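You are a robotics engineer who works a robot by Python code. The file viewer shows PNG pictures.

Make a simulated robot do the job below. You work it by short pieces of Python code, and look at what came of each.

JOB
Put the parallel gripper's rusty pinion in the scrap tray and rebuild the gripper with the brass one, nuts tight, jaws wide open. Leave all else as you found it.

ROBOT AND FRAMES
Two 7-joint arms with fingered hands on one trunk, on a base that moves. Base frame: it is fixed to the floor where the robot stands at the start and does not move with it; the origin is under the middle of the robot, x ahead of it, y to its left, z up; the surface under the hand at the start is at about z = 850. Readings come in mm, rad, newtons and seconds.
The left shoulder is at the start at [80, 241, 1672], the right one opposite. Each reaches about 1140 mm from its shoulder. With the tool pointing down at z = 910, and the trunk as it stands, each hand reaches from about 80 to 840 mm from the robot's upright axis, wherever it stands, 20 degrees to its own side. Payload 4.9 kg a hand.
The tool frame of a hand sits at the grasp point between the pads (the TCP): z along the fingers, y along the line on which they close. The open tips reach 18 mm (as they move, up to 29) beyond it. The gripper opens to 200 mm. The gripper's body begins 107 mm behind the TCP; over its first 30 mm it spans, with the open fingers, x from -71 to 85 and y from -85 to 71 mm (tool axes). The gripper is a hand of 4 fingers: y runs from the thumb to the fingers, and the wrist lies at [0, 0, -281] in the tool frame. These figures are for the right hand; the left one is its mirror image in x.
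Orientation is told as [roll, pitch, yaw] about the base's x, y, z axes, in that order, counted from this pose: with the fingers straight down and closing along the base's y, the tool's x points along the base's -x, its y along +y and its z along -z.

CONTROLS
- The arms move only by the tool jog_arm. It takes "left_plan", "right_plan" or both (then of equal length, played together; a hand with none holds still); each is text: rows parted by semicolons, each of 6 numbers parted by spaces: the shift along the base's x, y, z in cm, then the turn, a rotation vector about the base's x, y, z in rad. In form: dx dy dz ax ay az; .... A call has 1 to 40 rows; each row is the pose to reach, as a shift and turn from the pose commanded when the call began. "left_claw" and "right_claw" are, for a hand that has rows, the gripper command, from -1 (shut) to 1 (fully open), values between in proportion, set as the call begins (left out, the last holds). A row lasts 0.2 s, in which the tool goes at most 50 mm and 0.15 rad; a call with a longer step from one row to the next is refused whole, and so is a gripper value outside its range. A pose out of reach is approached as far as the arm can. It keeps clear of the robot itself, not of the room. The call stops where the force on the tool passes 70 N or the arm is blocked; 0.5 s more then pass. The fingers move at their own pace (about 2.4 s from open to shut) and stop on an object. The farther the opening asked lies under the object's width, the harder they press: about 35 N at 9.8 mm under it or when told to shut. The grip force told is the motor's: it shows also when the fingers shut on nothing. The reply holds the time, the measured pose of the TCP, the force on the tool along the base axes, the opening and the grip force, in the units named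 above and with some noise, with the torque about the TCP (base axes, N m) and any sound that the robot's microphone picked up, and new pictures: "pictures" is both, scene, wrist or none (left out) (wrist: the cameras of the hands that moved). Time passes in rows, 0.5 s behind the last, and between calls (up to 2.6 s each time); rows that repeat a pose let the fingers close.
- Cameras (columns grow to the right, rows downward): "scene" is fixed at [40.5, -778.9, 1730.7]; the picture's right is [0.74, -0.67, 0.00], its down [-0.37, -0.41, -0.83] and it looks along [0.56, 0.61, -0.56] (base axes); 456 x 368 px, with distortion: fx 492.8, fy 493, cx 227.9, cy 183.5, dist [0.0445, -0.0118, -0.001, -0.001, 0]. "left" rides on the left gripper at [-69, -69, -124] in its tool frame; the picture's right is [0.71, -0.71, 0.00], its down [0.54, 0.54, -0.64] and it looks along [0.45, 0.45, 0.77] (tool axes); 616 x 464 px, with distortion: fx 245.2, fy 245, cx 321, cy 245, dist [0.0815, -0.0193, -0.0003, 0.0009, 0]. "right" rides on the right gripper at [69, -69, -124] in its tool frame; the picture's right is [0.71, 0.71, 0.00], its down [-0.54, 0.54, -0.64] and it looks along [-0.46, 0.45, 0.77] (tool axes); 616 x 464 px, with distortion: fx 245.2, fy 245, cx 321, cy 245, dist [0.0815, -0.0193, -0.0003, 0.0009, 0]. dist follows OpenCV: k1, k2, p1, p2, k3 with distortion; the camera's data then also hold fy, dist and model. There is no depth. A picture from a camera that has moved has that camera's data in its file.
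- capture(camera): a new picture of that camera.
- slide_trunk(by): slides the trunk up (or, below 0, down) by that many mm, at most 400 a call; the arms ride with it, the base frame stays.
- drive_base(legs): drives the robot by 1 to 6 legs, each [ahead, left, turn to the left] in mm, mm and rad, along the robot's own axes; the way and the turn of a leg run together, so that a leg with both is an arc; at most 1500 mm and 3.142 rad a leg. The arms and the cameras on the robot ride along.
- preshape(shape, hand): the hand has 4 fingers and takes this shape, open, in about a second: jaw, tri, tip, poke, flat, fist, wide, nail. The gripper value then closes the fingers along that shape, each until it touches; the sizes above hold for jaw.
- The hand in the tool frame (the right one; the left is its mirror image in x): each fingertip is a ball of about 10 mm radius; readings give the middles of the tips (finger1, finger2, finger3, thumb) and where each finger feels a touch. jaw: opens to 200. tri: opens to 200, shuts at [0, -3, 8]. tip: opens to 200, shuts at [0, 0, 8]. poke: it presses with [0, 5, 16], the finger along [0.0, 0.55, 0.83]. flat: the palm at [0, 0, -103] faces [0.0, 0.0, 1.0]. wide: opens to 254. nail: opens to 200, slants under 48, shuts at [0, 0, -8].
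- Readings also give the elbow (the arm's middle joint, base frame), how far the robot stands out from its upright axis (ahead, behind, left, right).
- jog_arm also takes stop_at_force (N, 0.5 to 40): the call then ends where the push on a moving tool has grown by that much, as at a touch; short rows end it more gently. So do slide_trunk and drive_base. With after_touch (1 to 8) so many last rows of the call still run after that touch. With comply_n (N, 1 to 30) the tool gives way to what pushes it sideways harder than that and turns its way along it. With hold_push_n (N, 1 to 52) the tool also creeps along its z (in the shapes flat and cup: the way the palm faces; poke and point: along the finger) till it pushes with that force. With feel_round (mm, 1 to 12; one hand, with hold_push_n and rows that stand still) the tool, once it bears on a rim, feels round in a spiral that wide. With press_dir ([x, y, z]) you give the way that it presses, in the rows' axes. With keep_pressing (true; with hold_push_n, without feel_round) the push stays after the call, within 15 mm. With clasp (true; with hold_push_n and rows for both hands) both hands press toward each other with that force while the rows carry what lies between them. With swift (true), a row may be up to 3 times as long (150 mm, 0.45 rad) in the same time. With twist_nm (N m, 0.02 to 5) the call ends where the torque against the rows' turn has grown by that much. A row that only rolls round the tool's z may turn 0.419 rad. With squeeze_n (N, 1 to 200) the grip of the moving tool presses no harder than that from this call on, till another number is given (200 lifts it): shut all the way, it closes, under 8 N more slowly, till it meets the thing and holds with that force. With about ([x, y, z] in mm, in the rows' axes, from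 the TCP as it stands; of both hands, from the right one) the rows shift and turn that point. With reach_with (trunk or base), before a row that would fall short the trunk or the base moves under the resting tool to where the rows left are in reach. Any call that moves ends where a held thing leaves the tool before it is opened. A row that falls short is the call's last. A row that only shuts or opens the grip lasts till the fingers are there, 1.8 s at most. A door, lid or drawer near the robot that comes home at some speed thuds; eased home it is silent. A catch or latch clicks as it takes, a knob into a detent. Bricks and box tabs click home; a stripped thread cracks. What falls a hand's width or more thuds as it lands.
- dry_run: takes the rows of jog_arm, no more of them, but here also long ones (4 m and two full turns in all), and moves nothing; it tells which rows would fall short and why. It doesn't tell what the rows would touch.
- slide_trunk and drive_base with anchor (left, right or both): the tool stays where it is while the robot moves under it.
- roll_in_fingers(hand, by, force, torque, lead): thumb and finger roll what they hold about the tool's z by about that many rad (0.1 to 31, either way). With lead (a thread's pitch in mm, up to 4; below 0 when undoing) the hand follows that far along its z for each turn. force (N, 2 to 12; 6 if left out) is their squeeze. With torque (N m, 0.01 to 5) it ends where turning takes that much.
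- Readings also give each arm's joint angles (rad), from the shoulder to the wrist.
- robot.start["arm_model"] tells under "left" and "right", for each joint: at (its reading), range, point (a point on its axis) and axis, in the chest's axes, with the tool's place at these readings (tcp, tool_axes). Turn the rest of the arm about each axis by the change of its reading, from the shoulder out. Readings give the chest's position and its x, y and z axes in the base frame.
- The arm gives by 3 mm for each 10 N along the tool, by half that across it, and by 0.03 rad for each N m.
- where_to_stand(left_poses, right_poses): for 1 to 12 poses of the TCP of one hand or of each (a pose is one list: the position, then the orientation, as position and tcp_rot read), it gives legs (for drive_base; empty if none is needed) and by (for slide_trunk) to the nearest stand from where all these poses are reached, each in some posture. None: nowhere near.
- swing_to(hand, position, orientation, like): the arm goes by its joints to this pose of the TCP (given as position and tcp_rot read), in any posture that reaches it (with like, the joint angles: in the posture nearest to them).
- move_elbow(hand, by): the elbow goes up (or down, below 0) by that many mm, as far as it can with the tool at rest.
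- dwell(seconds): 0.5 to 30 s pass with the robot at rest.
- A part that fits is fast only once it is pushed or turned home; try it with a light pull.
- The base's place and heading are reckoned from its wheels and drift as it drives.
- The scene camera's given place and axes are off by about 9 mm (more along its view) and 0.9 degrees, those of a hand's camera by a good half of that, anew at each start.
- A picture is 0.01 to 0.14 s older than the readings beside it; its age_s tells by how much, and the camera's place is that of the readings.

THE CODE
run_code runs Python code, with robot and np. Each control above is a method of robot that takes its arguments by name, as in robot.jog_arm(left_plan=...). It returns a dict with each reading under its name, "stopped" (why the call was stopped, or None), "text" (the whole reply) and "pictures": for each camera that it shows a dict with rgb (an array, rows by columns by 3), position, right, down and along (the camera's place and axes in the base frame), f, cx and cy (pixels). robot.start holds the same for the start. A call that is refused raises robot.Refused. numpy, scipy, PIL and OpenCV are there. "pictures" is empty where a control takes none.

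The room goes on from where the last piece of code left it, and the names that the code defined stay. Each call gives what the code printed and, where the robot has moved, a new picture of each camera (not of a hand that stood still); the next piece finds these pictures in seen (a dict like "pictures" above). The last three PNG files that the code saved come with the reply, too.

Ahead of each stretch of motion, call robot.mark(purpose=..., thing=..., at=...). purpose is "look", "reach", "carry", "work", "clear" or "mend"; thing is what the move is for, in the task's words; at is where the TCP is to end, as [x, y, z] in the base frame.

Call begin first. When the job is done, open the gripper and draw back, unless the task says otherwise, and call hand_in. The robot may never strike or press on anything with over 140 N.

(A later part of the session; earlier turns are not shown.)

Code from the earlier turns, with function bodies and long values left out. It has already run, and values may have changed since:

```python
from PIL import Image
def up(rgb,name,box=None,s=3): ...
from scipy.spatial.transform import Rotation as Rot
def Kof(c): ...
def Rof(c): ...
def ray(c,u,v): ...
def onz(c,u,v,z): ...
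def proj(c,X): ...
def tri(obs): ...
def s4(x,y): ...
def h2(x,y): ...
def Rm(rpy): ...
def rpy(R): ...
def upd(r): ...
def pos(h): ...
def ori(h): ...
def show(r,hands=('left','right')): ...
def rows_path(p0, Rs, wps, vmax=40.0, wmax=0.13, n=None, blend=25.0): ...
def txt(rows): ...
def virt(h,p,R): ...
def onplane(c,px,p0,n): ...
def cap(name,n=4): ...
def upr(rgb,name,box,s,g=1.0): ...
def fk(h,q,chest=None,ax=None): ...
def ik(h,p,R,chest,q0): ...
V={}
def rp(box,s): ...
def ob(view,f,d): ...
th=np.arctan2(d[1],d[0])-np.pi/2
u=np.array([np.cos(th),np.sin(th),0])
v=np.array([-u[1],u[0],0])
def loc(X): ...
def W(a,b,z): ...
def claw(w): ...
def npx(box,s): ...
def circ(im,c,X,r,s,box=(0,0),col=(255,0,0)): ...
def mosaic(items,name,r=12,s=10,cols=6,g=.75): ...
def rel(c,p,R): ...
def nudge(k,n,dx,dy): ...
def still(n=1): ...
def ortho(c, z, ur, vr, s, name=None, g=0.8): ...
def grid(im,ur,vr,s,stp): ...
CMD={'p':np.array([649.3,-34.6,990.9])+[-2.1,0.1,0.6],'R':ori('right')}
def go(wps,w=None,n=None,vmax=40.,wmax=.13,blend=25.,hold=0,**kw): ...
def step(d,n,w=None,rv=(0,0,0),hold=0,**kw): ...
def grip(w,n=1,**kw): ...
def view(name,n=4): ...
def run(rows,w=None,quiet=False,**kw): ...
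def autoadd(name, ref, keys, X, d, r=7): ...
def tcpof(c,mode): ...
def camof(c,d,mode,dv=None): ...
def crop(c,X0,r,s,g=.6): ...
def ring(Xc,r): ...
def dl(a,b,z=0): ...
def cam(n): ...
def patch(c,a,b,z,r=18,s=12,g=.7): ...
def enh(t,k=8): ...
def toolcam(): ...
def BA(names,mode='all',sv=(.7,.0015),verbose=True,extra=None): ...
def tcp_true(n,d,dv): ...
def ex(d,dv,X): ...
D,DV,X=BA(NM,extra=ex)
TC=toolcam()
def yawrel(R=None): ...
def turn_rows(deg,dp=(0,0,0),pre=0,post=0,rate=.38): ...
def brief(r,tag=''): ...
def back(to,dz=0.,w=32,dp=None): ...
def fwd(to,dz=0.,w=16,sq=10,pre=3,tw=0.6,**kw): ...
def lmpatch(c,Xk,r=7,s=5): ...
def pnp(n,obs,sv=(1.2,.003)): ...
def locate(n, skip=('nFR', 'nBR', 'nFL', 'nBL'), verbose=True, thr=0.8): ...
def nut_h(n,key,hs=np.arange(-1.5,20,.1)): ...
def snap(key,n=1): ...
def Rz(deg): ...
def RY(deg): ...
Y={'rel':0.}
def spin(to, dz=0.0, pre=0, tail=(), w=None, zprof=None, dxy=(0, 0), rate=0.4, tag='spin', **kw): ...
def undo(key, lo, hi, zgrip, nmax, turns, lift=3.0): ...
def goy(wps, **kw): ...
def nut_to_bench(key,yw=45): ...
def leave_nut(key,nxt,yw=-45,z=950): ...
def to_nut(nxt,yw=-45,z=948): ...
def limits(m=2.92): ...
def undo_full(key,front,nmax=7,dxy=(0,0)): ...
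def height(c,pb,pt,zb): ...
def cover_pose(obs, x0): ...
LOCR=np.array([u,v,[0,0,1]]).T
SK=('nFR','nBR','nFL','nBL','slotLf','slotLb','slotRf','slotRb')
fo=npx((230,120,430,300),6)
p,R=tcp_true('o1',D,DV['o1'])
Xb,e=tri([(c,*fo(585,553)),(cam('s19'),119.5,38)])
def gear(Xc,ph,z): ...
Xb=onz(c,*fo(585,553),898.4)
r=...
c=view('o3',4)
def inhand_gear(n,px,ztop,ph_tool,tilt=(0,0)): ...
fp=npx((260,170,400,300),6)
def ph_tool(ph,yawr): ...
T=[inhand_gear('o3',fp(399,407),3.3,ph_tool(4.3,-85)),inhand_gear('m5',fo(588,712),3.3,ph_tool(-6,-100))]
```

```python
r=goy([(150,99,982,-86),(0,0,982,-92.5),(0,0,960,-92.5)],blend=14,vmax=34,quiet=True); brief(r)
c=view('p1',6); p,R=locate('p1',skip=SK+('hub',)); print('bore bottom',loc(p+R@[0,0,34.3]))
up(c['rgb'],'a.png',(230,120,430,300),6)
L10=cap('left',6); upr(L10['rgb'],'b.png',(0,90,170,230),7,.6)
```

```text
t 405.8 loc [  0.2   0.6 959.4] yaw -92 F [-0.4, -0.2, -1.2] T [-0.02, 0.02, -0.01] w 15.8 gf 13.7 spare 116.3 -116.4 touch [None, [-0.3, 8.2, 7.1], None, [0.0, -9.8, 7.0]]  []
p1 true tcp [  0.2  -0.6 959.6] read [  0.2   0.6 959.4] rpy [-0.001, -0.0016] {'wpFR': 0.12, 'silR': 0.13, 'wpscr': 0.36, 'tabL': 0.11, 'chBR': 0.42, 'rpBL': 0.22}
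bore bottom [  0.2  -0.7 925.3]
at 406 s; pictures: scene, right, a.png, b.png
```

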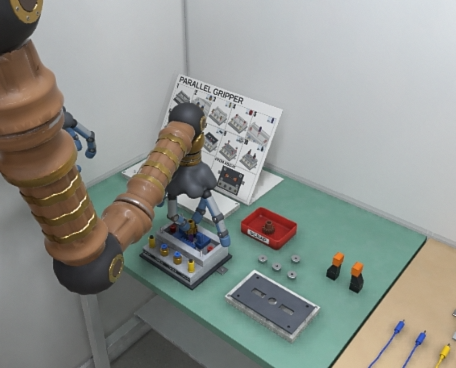

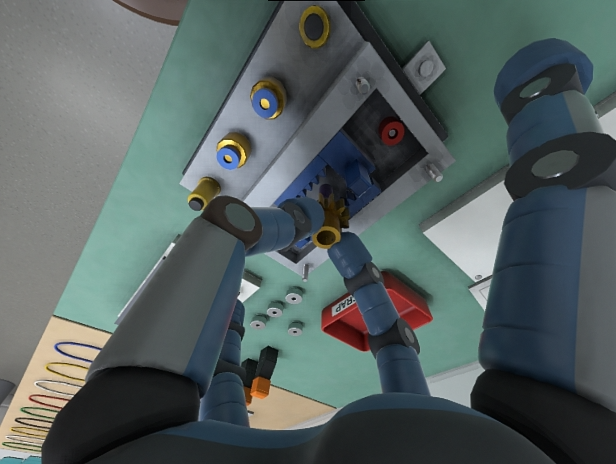

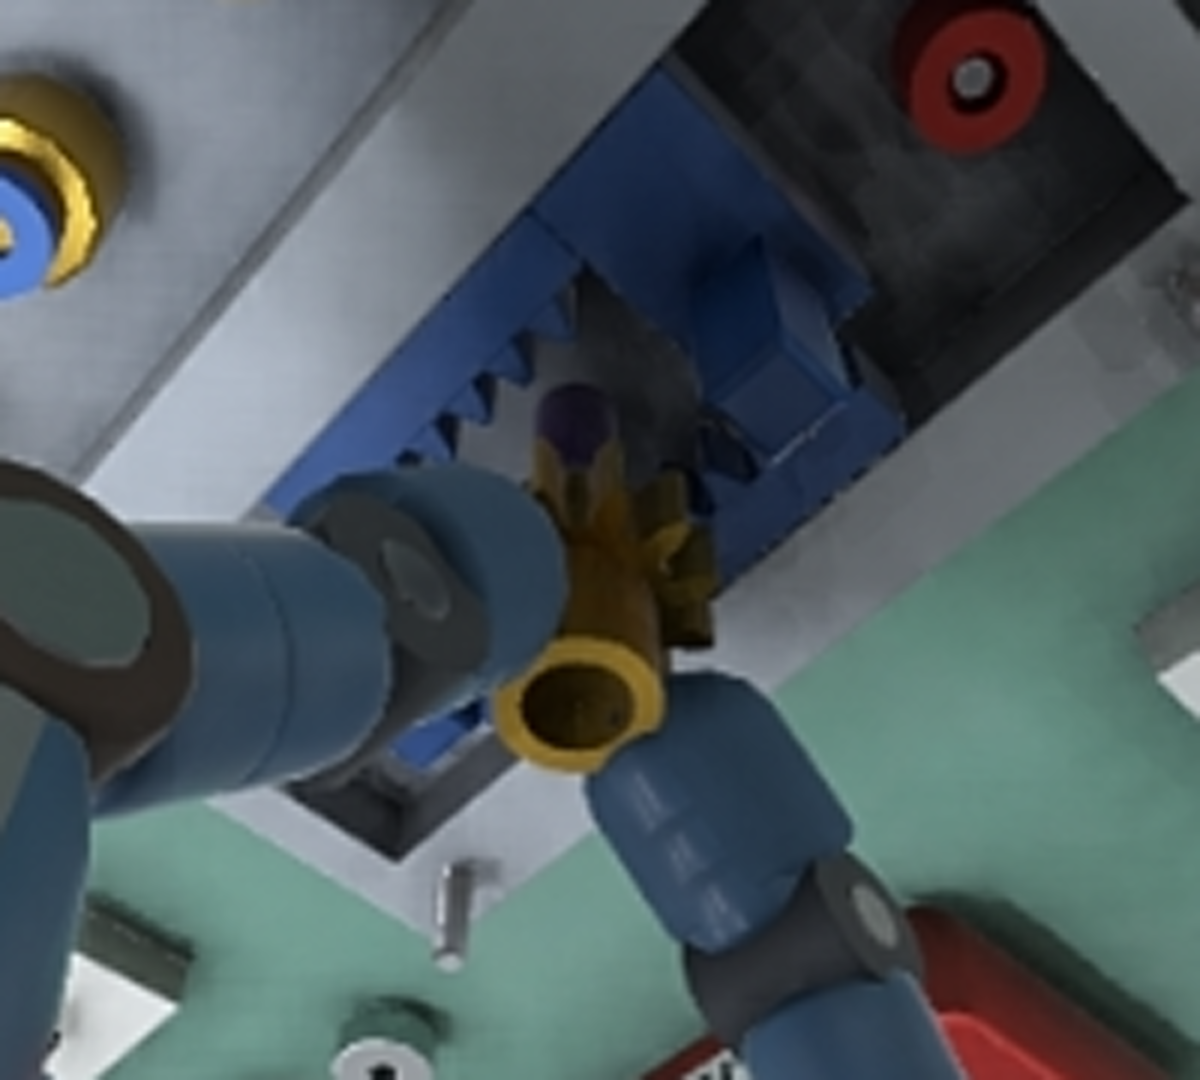

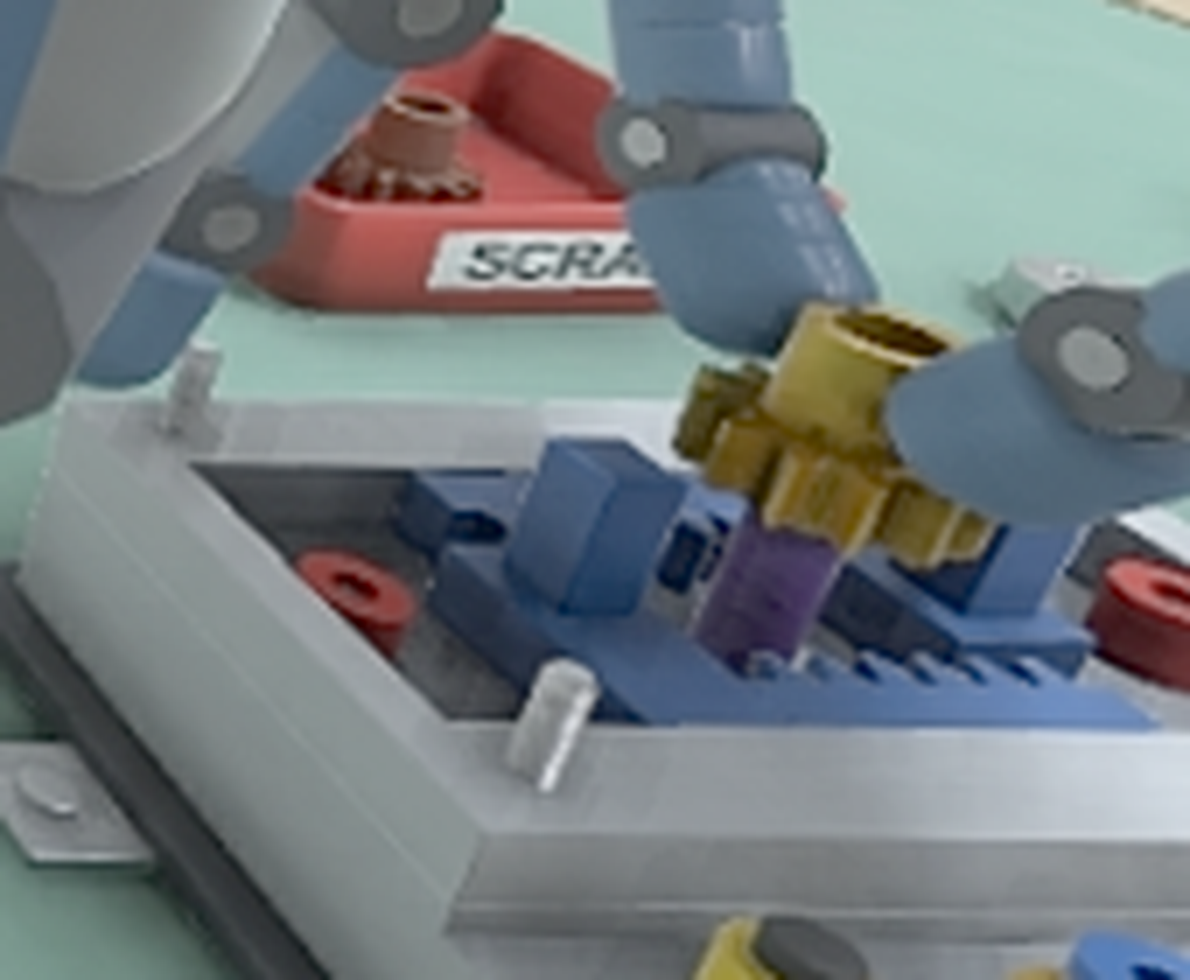

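```python
zs=[-2,-4,-5.5,-7,-9,-12,-15,-18,-20,-22,-24,-27,-30,-33,-35,-37]
r=run([np.r_[dl(-.2,.5,z),0,0,0] for z in zs],stop_at_force=4)
c=view('p2',6); p,R=locate('p2',skip=SK+('hub',)); up(c['rgb'],'a.png',(230,120,430,300),6)
L10=cap('left',6); upr(L10['rgb'],'b.png',(0,90,170,230),7,.6)
```

```text
t 409.7 stopped: stopped in row 16 (right hand): the force on the tool changed by as much as was asked; the commanded pose now lies on the row's line, as far along as the tool got
  right p [639.3, 10.8, 925.4] rot [0.002, 0.007, -1.464] F [-0.8, -0.2, 0.2] T [-0.04, 0.02, -0.02] w 15.8 gf 14.4
  | right_touch: [-, [0.1, 8.5, 6.8], -, [0.0, -9.7, 7.3]]
  | right joints allow a turn about the tool's z of: [2.618, -3.316]
  | stopped in row 16 (right hand): the force on the tool changed by as much as was asked; the commanded pose now lies on the row's line, as far along as the tool got
  loc [ -0.4   0.7 925.4] cmd [ -0.2   0.5 925.4] tips [[116.3, -0.2, 5.2], [-0.2, 14.9, 7.1], [-116.4, -0.5, 6.0], [0.0, -17.5, 7.5]] meanF None
p2 true tcp [  0.9  -0.  925.1] read [ -0.4   0.7 925.4] rpy [0.0014, 0.0062] {'fitL': 0.06, 'wpFR': 0.26, 'silR': 0.05, 'tabL': 0.38, 'chBR': 0.76, 'rpBL': 0.35}
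at 410 s; pictures: scene, right, a.png, b.png
```

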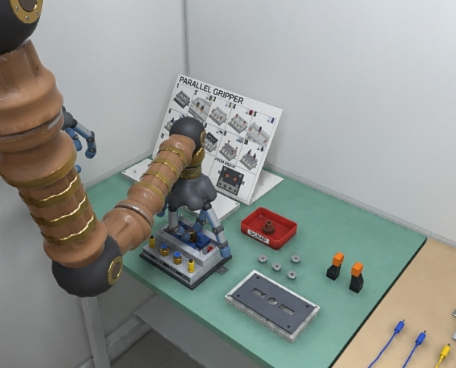

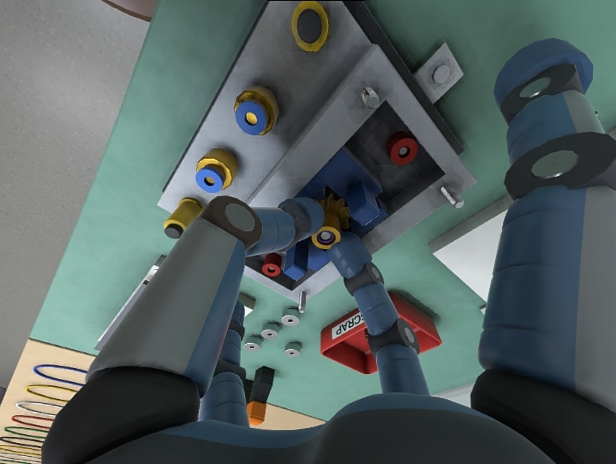

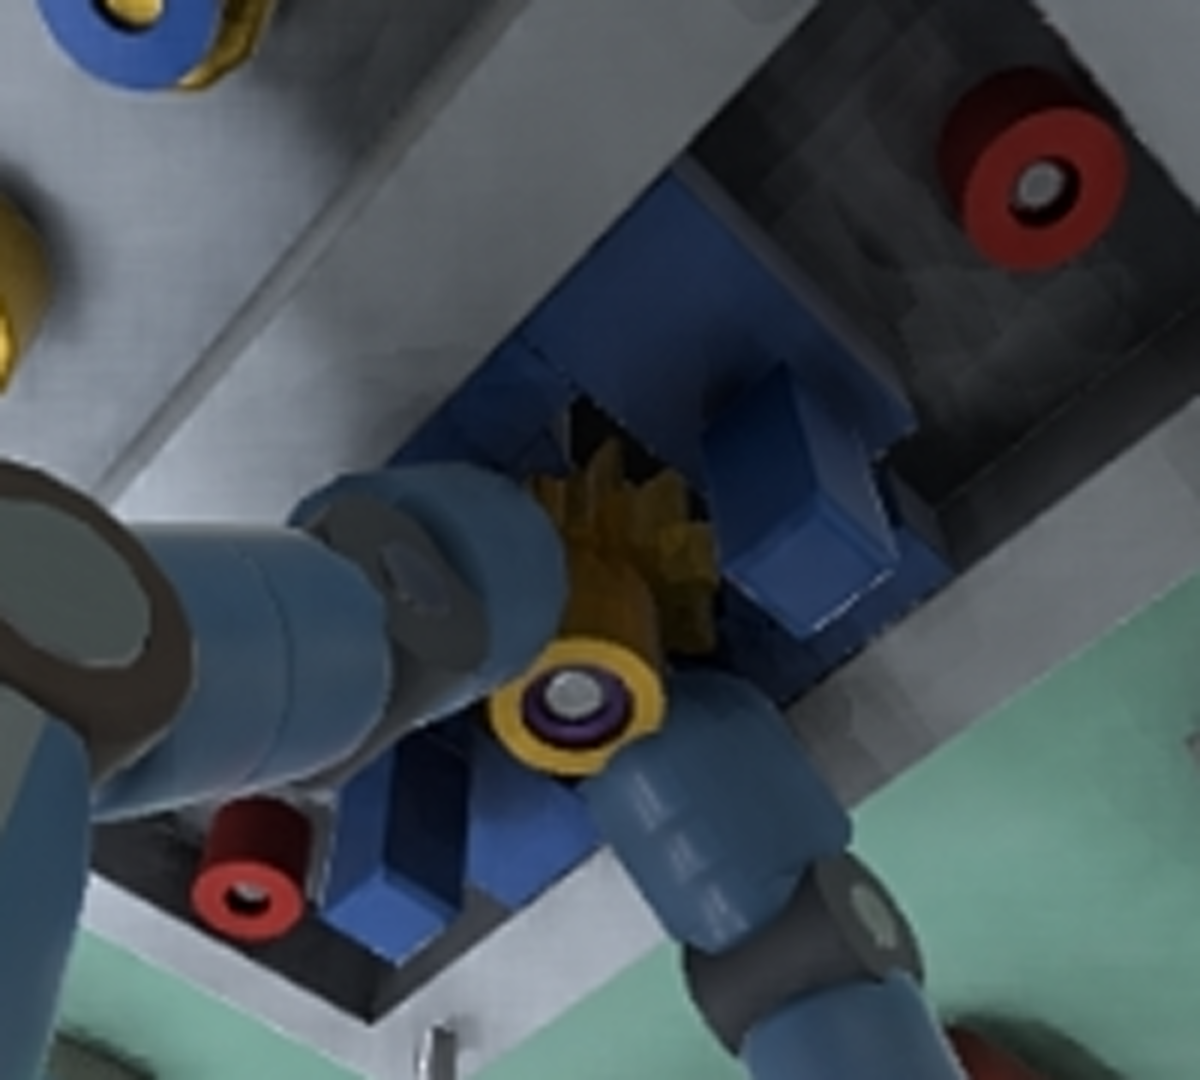

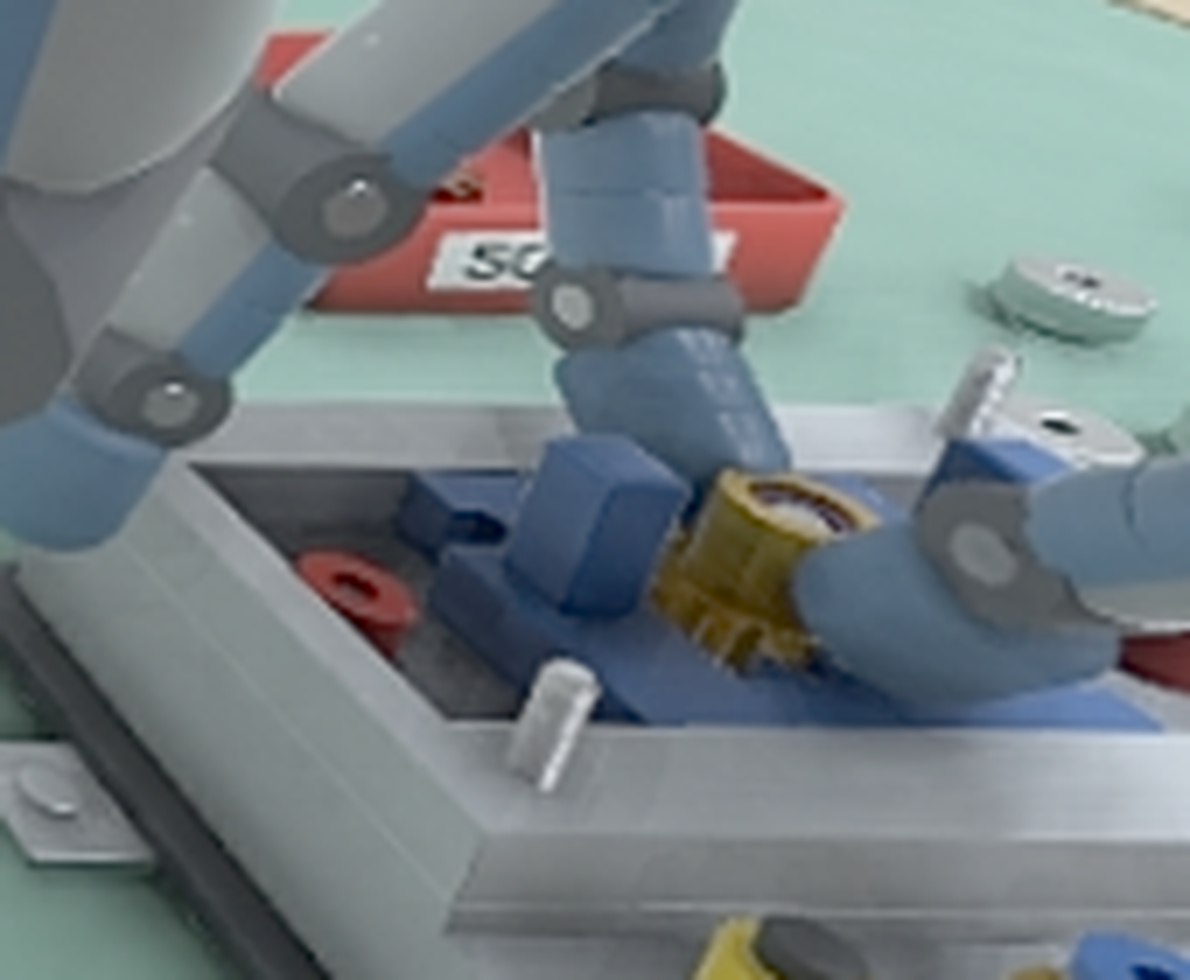

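```python
import inspect
names=[k for k,v in globals().items() if callable(v) and getattr(v,'__module__',None) in ('__main__',None,globals().get('__name__'))]
print(names)
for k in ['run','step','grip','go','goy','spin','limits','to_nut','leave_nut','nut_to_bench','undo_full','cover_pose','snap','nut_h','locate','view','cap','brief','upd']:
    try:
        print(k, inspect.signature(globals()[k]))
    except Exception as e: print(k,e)
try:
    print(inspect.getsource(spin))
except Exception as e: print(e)
print(CMD, Y, loc(CMD['p']))
```

```text
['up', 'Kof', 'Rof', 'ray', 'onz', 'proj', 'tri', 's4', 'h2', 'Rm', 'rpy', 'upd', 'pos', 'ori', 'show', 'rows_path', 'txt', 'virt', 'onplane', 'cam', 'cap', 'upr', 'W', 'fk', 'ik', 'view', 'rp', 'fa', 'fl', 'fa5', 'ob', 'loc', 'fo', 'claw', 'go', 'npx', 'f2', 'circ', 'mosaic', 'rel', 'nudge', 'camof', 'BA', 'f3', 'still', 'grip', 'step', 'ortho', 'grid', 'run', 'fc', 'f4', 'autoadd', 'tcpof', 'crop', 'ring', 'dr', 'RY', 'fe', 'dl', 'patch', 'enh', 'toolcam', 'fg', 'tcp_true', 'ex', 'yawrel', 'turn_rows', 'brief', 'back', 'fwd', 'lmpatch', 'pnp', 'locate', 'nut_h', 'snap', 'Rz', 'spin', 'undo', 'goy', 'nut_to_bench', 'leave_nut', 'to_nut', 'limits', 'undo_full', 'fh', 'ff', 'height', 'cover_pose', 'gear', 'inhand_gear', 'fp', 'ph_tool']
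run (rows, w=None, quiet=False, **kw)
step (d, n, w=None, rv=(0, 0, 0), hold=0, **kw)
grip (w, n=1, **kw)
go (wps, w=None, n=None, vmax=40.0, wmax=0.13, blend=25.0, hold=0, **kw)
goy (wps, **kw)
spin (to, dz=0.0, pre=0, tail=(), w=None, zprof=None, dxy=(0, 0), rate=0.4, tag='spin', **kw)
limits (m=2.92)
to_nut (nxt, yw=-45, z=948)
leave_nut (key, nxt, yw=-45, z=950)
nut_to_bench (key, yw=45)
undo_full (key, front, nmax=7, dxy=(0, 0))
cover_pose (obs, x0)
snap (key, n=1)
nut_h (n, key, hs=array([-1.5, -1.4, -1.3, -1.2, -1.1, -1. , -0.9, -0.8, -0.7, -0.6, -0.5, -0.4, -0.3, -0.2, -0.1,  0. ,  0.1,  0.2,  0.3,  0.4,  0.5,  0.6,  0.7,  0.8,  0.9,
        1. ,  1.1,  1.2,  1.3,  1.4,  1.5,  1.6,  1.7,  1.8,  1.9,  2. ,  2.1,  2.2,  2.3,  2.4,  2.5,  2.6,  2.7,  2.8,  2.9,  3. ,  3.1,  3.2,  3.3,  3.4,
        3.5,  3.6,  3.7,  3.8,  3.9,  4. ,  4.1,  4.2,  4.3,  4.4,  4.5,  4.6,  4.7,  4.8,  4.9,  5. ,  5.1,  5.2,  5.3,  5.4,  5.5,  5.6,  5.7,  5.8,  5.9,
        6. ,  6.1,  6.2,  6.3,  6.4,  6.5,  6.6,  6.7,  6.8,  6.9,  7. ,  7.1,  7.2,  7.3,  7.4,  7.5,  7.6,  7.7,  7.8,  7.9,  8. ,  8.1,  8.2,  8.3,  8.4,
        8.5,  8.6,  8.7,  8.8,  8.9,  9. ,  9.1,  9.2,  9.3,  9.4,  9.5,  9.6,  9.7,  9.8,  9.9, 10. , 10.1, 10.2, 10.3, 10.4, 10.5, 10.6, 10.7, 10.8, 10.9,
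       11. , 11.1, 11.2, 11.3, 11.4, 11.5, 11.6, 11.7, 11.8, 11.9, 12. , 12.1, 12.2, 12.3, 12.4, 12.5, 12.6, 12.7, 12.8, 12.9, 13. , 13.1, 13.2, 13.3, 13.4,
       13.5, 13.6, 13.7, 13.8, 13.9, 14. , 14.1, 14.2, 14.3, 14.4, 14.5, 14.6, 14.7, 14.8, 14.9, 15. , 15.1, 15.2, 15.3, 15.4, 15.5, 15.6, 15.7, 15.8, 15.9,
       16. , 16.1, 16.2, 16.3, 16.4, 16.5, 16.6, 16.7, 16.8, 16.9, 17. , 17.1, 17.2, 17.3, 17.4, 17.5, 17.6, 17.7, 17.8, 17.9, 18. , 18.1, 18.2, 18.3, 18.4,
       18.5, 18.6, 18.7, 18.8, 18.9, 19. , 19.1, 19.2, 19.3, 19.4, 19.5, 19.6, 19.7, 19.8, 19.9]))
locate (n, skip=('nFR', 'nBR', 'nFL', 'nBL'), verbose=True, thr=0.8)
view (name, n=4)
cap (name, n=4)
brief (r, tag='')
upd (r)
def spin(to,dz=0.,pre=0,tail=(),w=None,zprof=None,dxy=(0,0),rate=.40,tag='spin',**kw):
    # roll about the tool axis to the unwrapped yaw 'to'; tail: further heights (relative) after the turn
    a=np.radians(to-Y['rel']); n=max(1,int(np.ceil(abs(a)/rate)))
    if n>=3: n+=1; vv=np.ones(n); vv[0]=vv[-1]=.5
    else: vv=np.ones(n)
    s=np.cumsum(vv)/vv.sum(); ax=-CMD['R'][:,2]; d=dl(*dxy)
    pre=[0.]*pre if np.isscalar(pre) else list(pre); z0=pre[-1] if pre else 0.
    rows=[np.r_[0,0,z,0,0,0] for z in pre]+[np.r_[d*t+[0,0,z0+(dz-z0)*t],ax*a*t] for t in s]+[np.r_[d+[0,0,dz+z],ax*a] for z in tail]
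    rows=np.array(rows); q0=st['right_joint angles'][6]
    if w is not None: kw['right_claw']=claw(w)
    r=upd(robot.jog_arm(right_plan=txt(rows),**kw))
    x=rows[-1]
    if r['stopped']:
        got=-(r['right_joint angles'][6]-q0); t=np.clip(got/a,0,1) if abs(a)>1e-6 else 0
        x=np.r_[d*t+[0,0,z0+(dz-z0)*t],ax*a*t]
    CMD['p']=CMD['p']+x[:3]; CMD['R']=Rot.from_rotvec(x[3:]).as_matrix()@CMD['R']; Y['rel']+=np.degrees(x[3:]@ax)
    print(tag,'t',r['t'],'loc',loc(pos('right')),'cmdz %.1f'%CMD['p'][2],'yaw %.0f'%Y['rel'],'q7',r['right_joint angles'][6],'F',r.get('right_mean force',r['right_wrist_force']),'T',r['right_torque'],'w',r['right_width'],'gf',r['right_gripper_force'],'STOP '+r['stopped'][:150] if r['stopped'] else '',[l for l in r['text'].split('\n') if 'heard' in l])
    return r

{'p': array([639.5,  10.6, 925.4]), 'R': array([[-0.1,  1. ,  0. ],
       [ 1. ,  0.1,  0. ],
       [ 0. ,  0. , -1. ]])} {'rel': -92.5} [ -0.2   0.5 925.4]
at 410 s; pictures: none, as the robot has not moved
```

```python
print(SK, LOCR, TC if 'TC' in globals() else None)
view('m0',4)
up(V['m0']['rgb'],'a.png',(0,0,616,464),2)
upr(cap('left',6)['rgb'],'b.png',(0,90,170,230),7,.6)
up(cap('scene',4)['rgb'],'c.png',(0,0,456,368),2.5)
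```

```text
('nFR', 'nBR', 'nFL', 'nBL', 'slotLf', 'slotLb', 'slotRf', 'slotRb') [[ 1.  -0.1  0. ]
 [ 0.1  1.   0. ]
 [ 0.   0.   1. ]] {'position': array([  69.5,  -73.1, -124.2]), 'right': array([0.7, 0.7, 0. ]), 'down': array([-0.5,  0.5, -0.6]), 'along': array([-0.5,  0.5,  0.8]), 'f': 245.2, 'cx': 321.0, 'cy': 245.0, 'fy': 245.0, 'dist': array([ 0.1, -0. , -0. ,  0. ,  0. ]), 'model': 'radial', 'age_s': 0.049, 'rgb': array([[[115, 157, 147],
        [116, 159, 148],
        [115, 158, 146],
        ...,
        [ 95,  97,  96],
        [ 96,  97,  96],
        [ 96,  97,  95]],

       [[116, 158, 148],
        [116, 158, 147],
        [115, 158, 146],
        ...,
        [ 95,  96,  95],
        [ 95,  96,  95],
        [ 96,  97,  95]],

       [[116, 158, 148],
        [115, 158, 146],
        [115, 158, 147],
        ...,
        [ 94,  96,  95],
        [ 94,  96,  94],
        [ 96,  97,  96]],

       ...,

       [[198, 205, 206],
        [198, 205, 207],
        [198, 205, 206],
        ...,
        [ 23,  24,  24],
        [ 24,  24,  24],
        [ 23,  24,  24]],

       [[198, 205, 206],
        [197, 205, 206],
        [198, 205, 206],
        ...,
        [ 23,  24,  24],
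        [ 23,  24,  25],
        [ 24,  24,  25]],

       [[197, 205, 206],
        [198, 206, 208],
        [197, 205, 206],
        ...,
        [ 24,  24,  25],
        [ 23,  24,  24],
        [ 23,  24,  24]]], shape=(464, 616, 3), dtype=uint8), 'p': array([ 629.4,  -89.3, 1027.4]), 'R': array([[-1. ,  0.1, -0. ],
       [ 0.1,  1. , -0. ],
       [ 0. , -0. , -1. ]]), 'cmd': array([ 629.9,  -89.9, 1025.6]), '_cam': (array([ 630.7,  -89.2, 1026.1]), array([[-1. ,  0.1, -0. ],
       [ 0.1,  1. , -0. ],
       [ 0. , -0. , -1. ]])), '_tcp': (array([ 629.4,  -89.3, 1027.4]), array([[-1. ,  0.1, -0. ],
       [ 0.1,  1. , -0. ],
       [ 0. , -0. , -1. ]])), '_avg': (array([ 630.1,  -89.3, 1026.8]), array([[-1. ,  0.1, -0. ],
       [ 0.1,  1. , -0. ],
       [ 0. , -0. , -1. ]])), '_cmd': (array([ 629.9,  -89.9, 1025.6]), array([[-1. ,  0.1, -0. ],
       [ 0.1,  1. , -0. ],
       [ 0. , -0. , -1. ]])), '_all': (array([ 630. ,  -89.5, 1026.4]), array([[-1. ,  0.1, -0. ],
       [ 0.1,  1. , -0. ],
       [ 0. , -0. , -1. ]]))}
at 410 s; pictures: a.png, b.png, c.png
```

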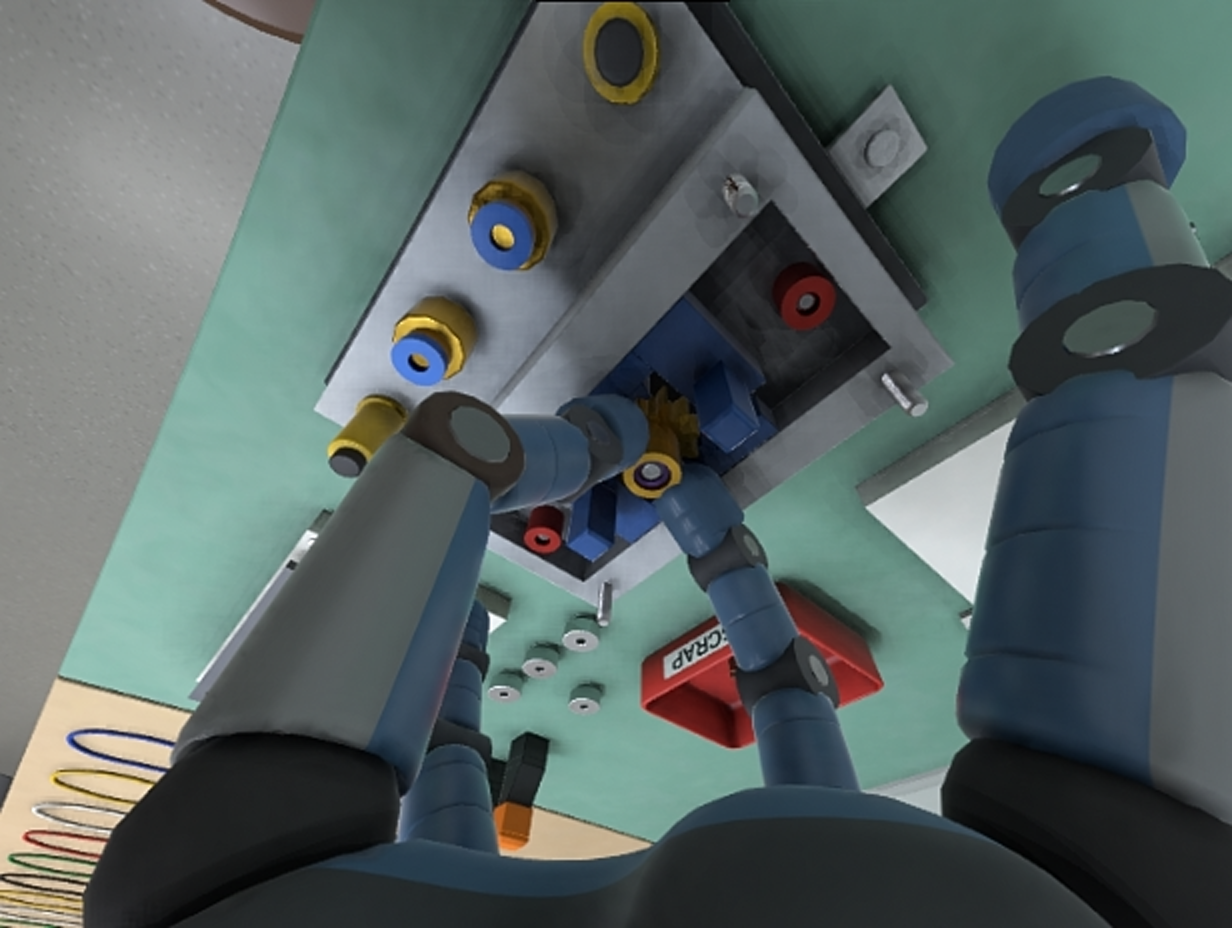

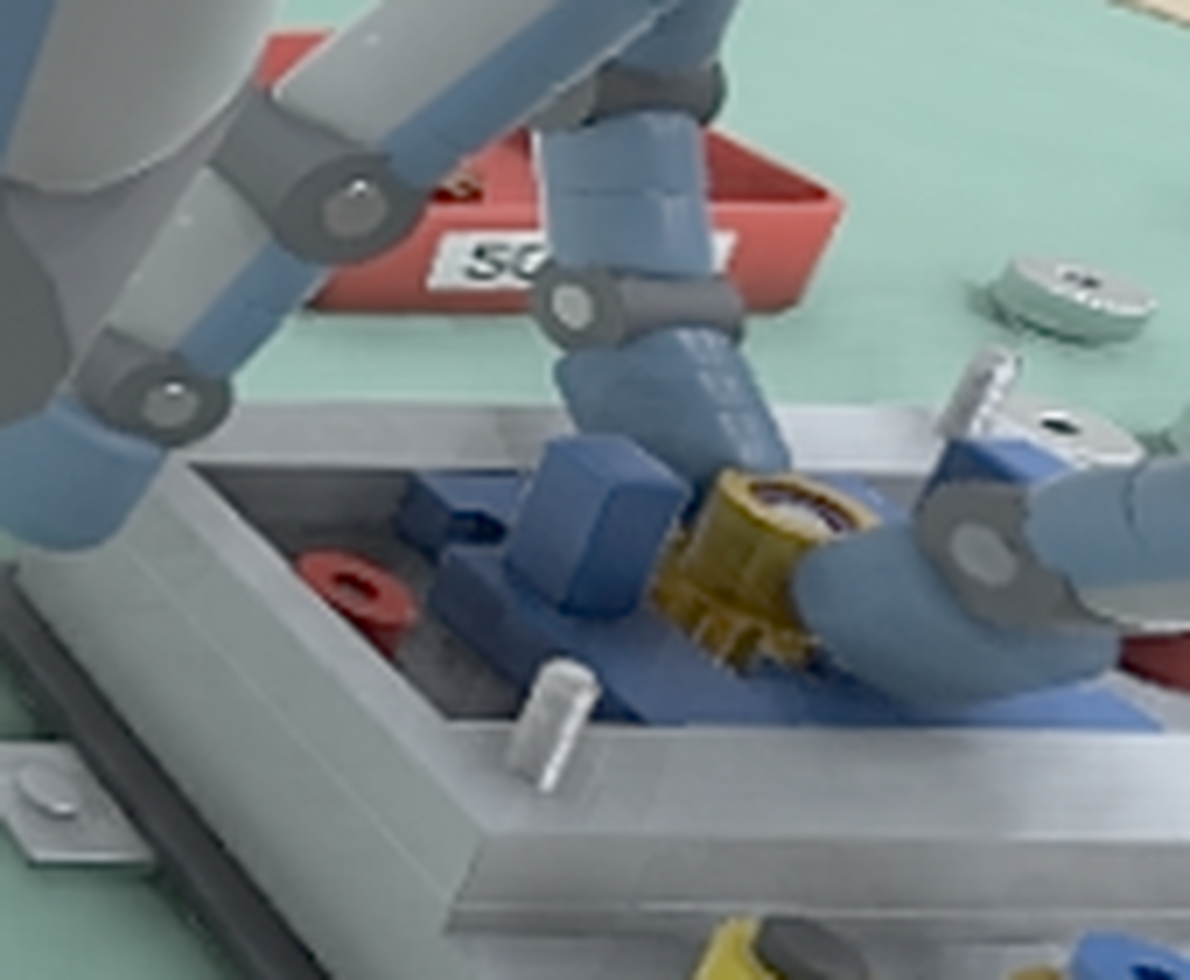

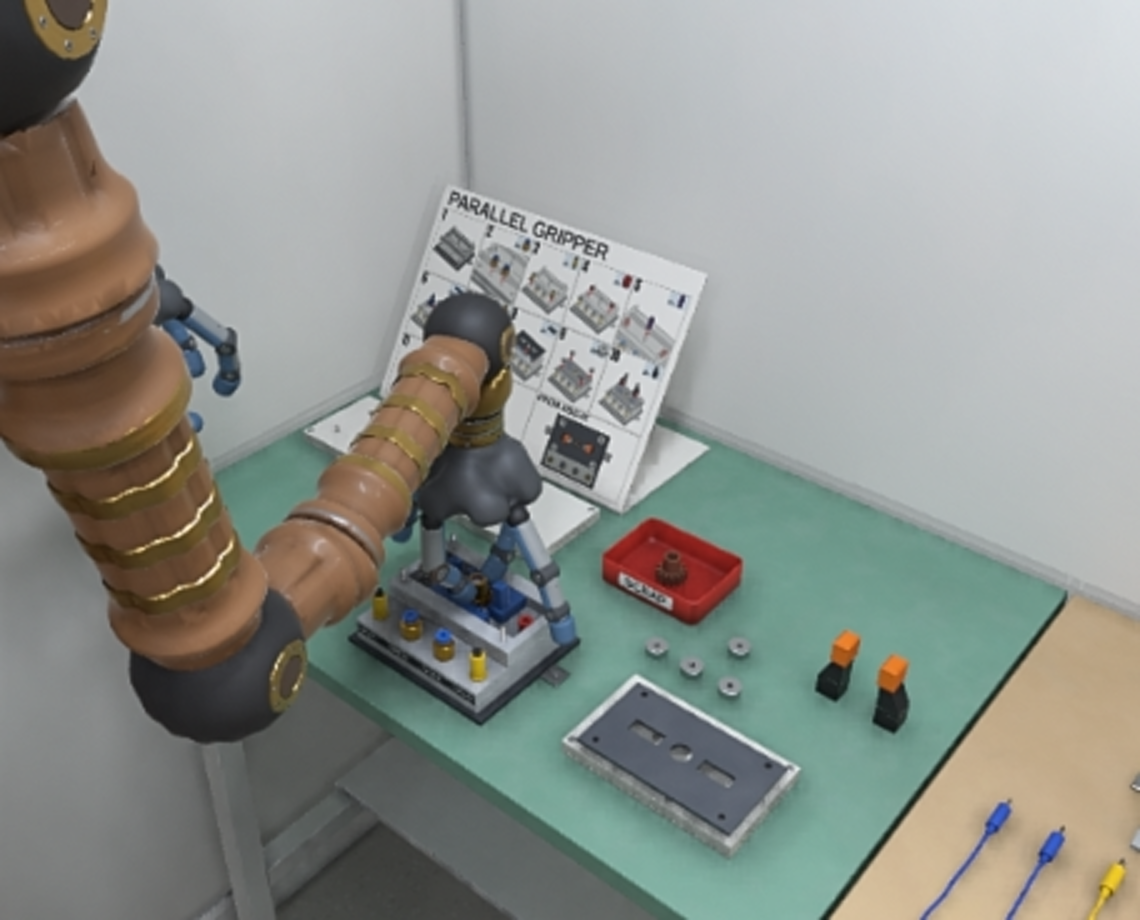

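```python
print(list(V.keys()))
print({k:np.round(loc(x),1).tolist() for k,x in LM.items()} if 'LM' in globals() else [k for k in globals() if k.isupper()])
```

```text
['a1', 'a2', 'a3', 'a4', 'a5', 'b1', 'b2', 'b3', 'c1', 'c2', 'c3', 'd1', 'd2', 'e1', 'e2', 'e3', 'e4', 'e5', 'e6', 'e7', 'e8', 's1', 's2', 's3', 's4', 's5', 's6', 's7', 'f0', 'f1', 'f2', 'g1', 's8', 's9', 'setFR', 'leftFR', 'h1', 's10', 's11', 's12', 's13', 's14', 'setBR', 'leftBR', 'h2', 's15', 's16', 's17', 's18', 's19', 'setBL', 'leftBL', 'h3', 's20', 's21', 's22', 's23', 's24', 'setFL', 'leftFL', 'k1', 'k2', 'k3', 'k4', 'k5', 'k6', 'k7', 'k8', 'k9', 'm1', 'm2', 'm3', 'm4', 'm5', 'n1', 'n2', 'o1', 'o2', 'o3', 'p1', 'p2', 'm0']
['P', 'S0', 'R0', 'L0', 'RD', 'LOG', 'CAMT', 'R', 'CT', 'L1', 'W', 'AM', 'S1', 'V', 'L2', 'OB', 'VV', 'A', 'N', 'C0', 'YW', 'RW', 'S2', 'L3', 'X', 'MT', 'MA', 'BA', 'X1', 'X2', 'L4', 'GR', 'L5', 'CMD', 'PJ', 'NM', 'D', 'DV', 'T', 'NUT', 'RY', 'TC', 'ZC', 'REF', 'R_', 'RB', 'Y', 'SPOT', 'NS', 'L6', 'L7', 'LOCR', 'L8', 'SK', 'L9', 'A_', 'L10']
at 410 s; pictures: none, as the robot has not moved
```

```python
robot.mark(purpose='work',thing="brass pinion: turn it into mesh with both racks",at=CMD['p'].tolist())
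r=spin(-78,rate=.09,twist_nm=.3,tag='turn')
view('q1',4)
for n in ('m0','q1'):
    locate(n,skip=SK+('hub',))
ims=[grid(ortho(cam(n),931.5,(-30,30),(-60,60),8),(-30,30),(-60,60),8,10) for n in ('m0','q1')]
Image.fromarray(np.vstack(ims)).save('a.png')
upr(cap('left',6)['rgb'],'b.png',(0,90,170,230),7,.6)
```

```text
turn t 410.8 loc [  0.2  -0.7 924.2] cmdz 925.4 yaw -78 q7 0.15 F [-0.3, -0.4, 1.9] T [0.01, 0.01, -0.02] w 15.8 gf 14.1  []
m0 true tcp [  0.9  -0.  925.1] read [ -0.4   0.7 925.4] rpy [0.0014, 0.0062] {'fitL': 0.06, 'wpFR': 0.26, 'silR': 0.05, 'tabL': 0.38, 'chBR': 0.77, 'rpBL': 0.35}
q1 true tcp [  0.   -0.6 924.5] read [  0.2  -0.7 924.2] rpy [-0.001, 0.005] {'wpFR': 0.1, 'silR': 0.02, 'wpscr': 0.25, 'tabL': 0.06, 'chBR': 0.24}
at 411 s; pictures: scene, right, a.png, b.png
```

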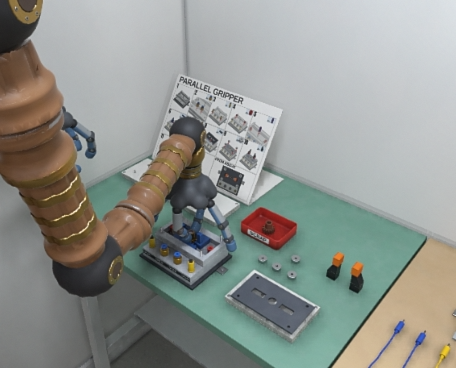

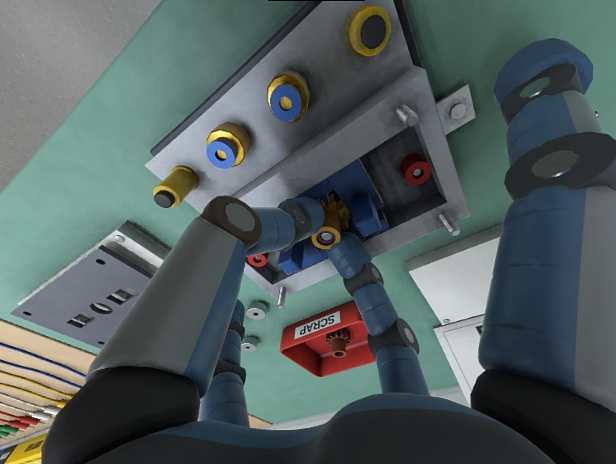

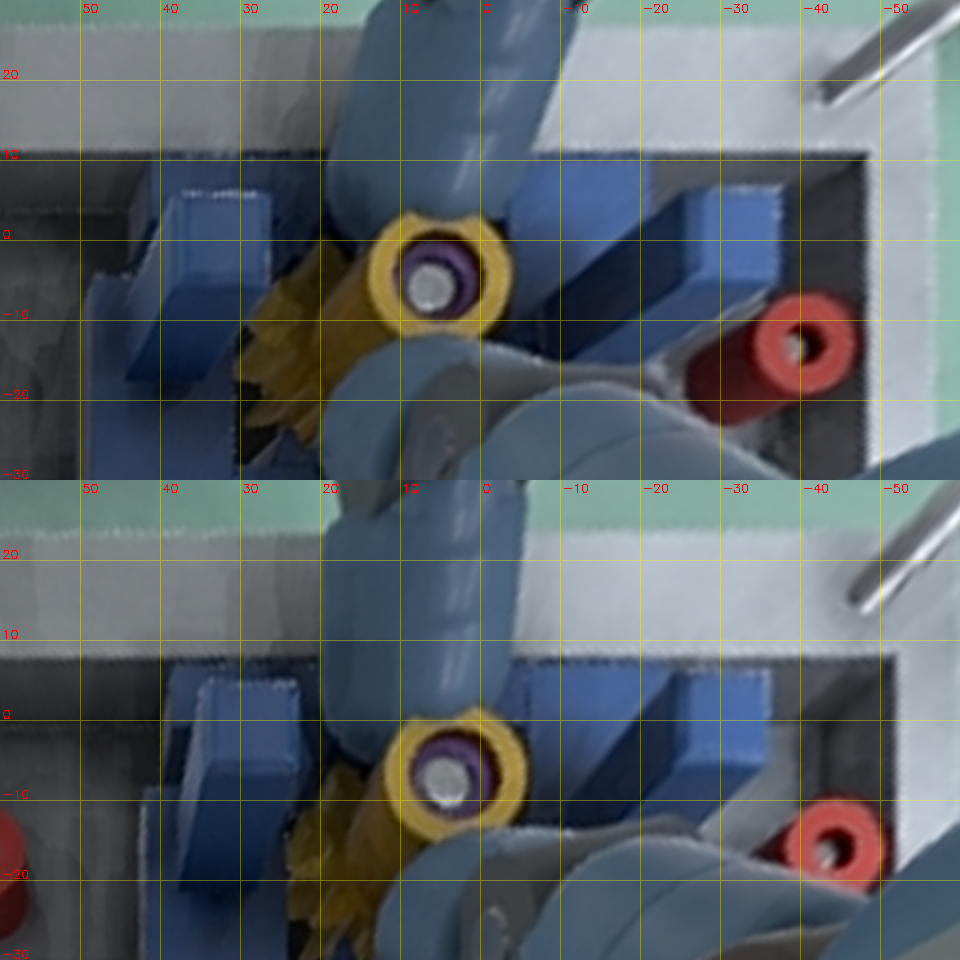

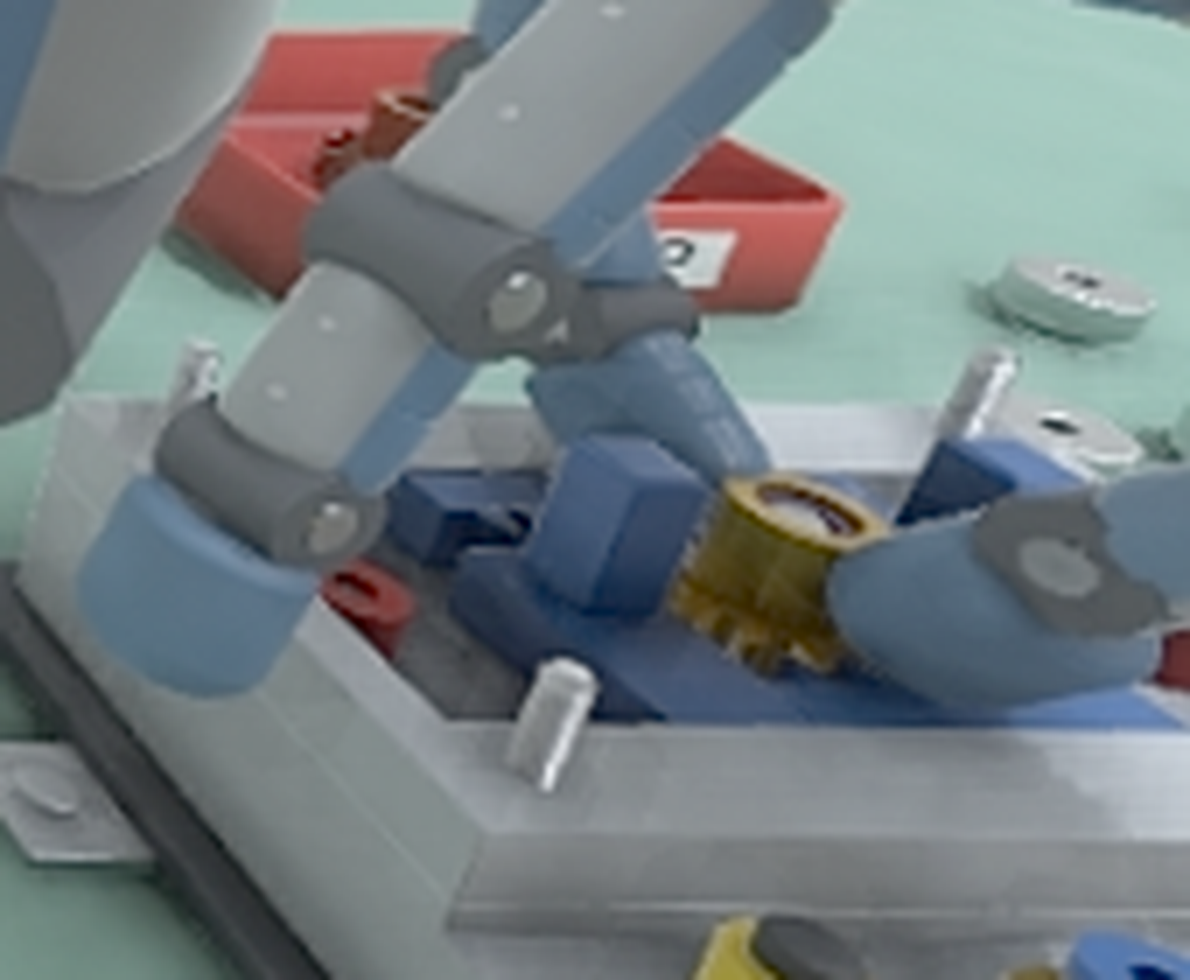

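```python
robot.mark(purpose='clear',thing="brass pinion",at=W(0,0,958).tolist())
r=run([[0,0,dz,0,0,0] for dz in (0,0,4,16,33)],w=38,quiet=True); brief(r,'up')
view('q2',3)
robot.mark(purpose='reach',thing="the cover on its rest",at=W(-23.5,-275.5,886).tolist())
r=goy([(0,-10,975,-72),(-20,-235,972,0),(-23.5,-275.5,935,0)],w=200,blend=30,wmax=.135,quiet=True); brief(r,'over')
r=upd(robot.preshape(shape='jaw',hand='right')); brief(r,'jaw'); print(r['right_fingertips'])
view('q3',6)
locate('q2',skip=SK+('hub',)); locate('q3',skip=SK+('hub',))
up(V['q3']['rgb'],'a.png',(0,0,616,464),2)
im=grid(ortho(cam('q3'),879,(-90,45),(-375,-175),6),(-90,45),(-375,-175),6,10); Image.fromarray(im).save('b.png')
up(V['q2']['rgb'],'c.png',(200,100,450,300),5)
```

```text
up t 413.0 loc [ -0.2   0.9 957.6] yaw -78 F [-0.4, 0.5, 0.4] T [-0.04, 0.03, -0.01] w 38.2 gf 0.0 spare 146.1 -146.2 touch None  []
over t 416.7 loc [ -24.3 -275.3  935.5] yaw 0 F [0.2, 1.0, -0.7] T [0.02, 0.01, 0.0] w 198.9 gf 0.1 spare 146.1 -146.2 touch None  []
jaw t 417.6 loc [ -24.1 -275.2  935.6] yaw 0 F [0.6, 0.1, -0.2] T [0.0, -0.03, 0.01] w 199.7 gf 0.0 spare 110.9 -109.6 touch None  []
[[110.9, 0.1, 7.6], [-0.1, 110.0, 8.1], [-109.6, 0.6, 8.0], [0.1, -109.9, 7.9]]
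q2 true tcp [ -0.5  -0.6 957.6] read [ -0.2   0.9 957.6] rpy [0.0035, 0.0028] {'fitL': 0.2, 'fitR': 0.12, 'wpFR': 0.08, 'wpscr': 0.3, 'tabL': 0.25, 'chBR': 0.18}
q3 true tcp [ -23.  -276.3  934.4] read [ -24.1 -275.2  935.6] rpy [0.0015, 0.0066] {'wpFR': 0.22, 'wpscr': 0.19, 'rpBL': 0.06}
at 418 s; pictures: scene, right, a.png, b.png, c.png
```

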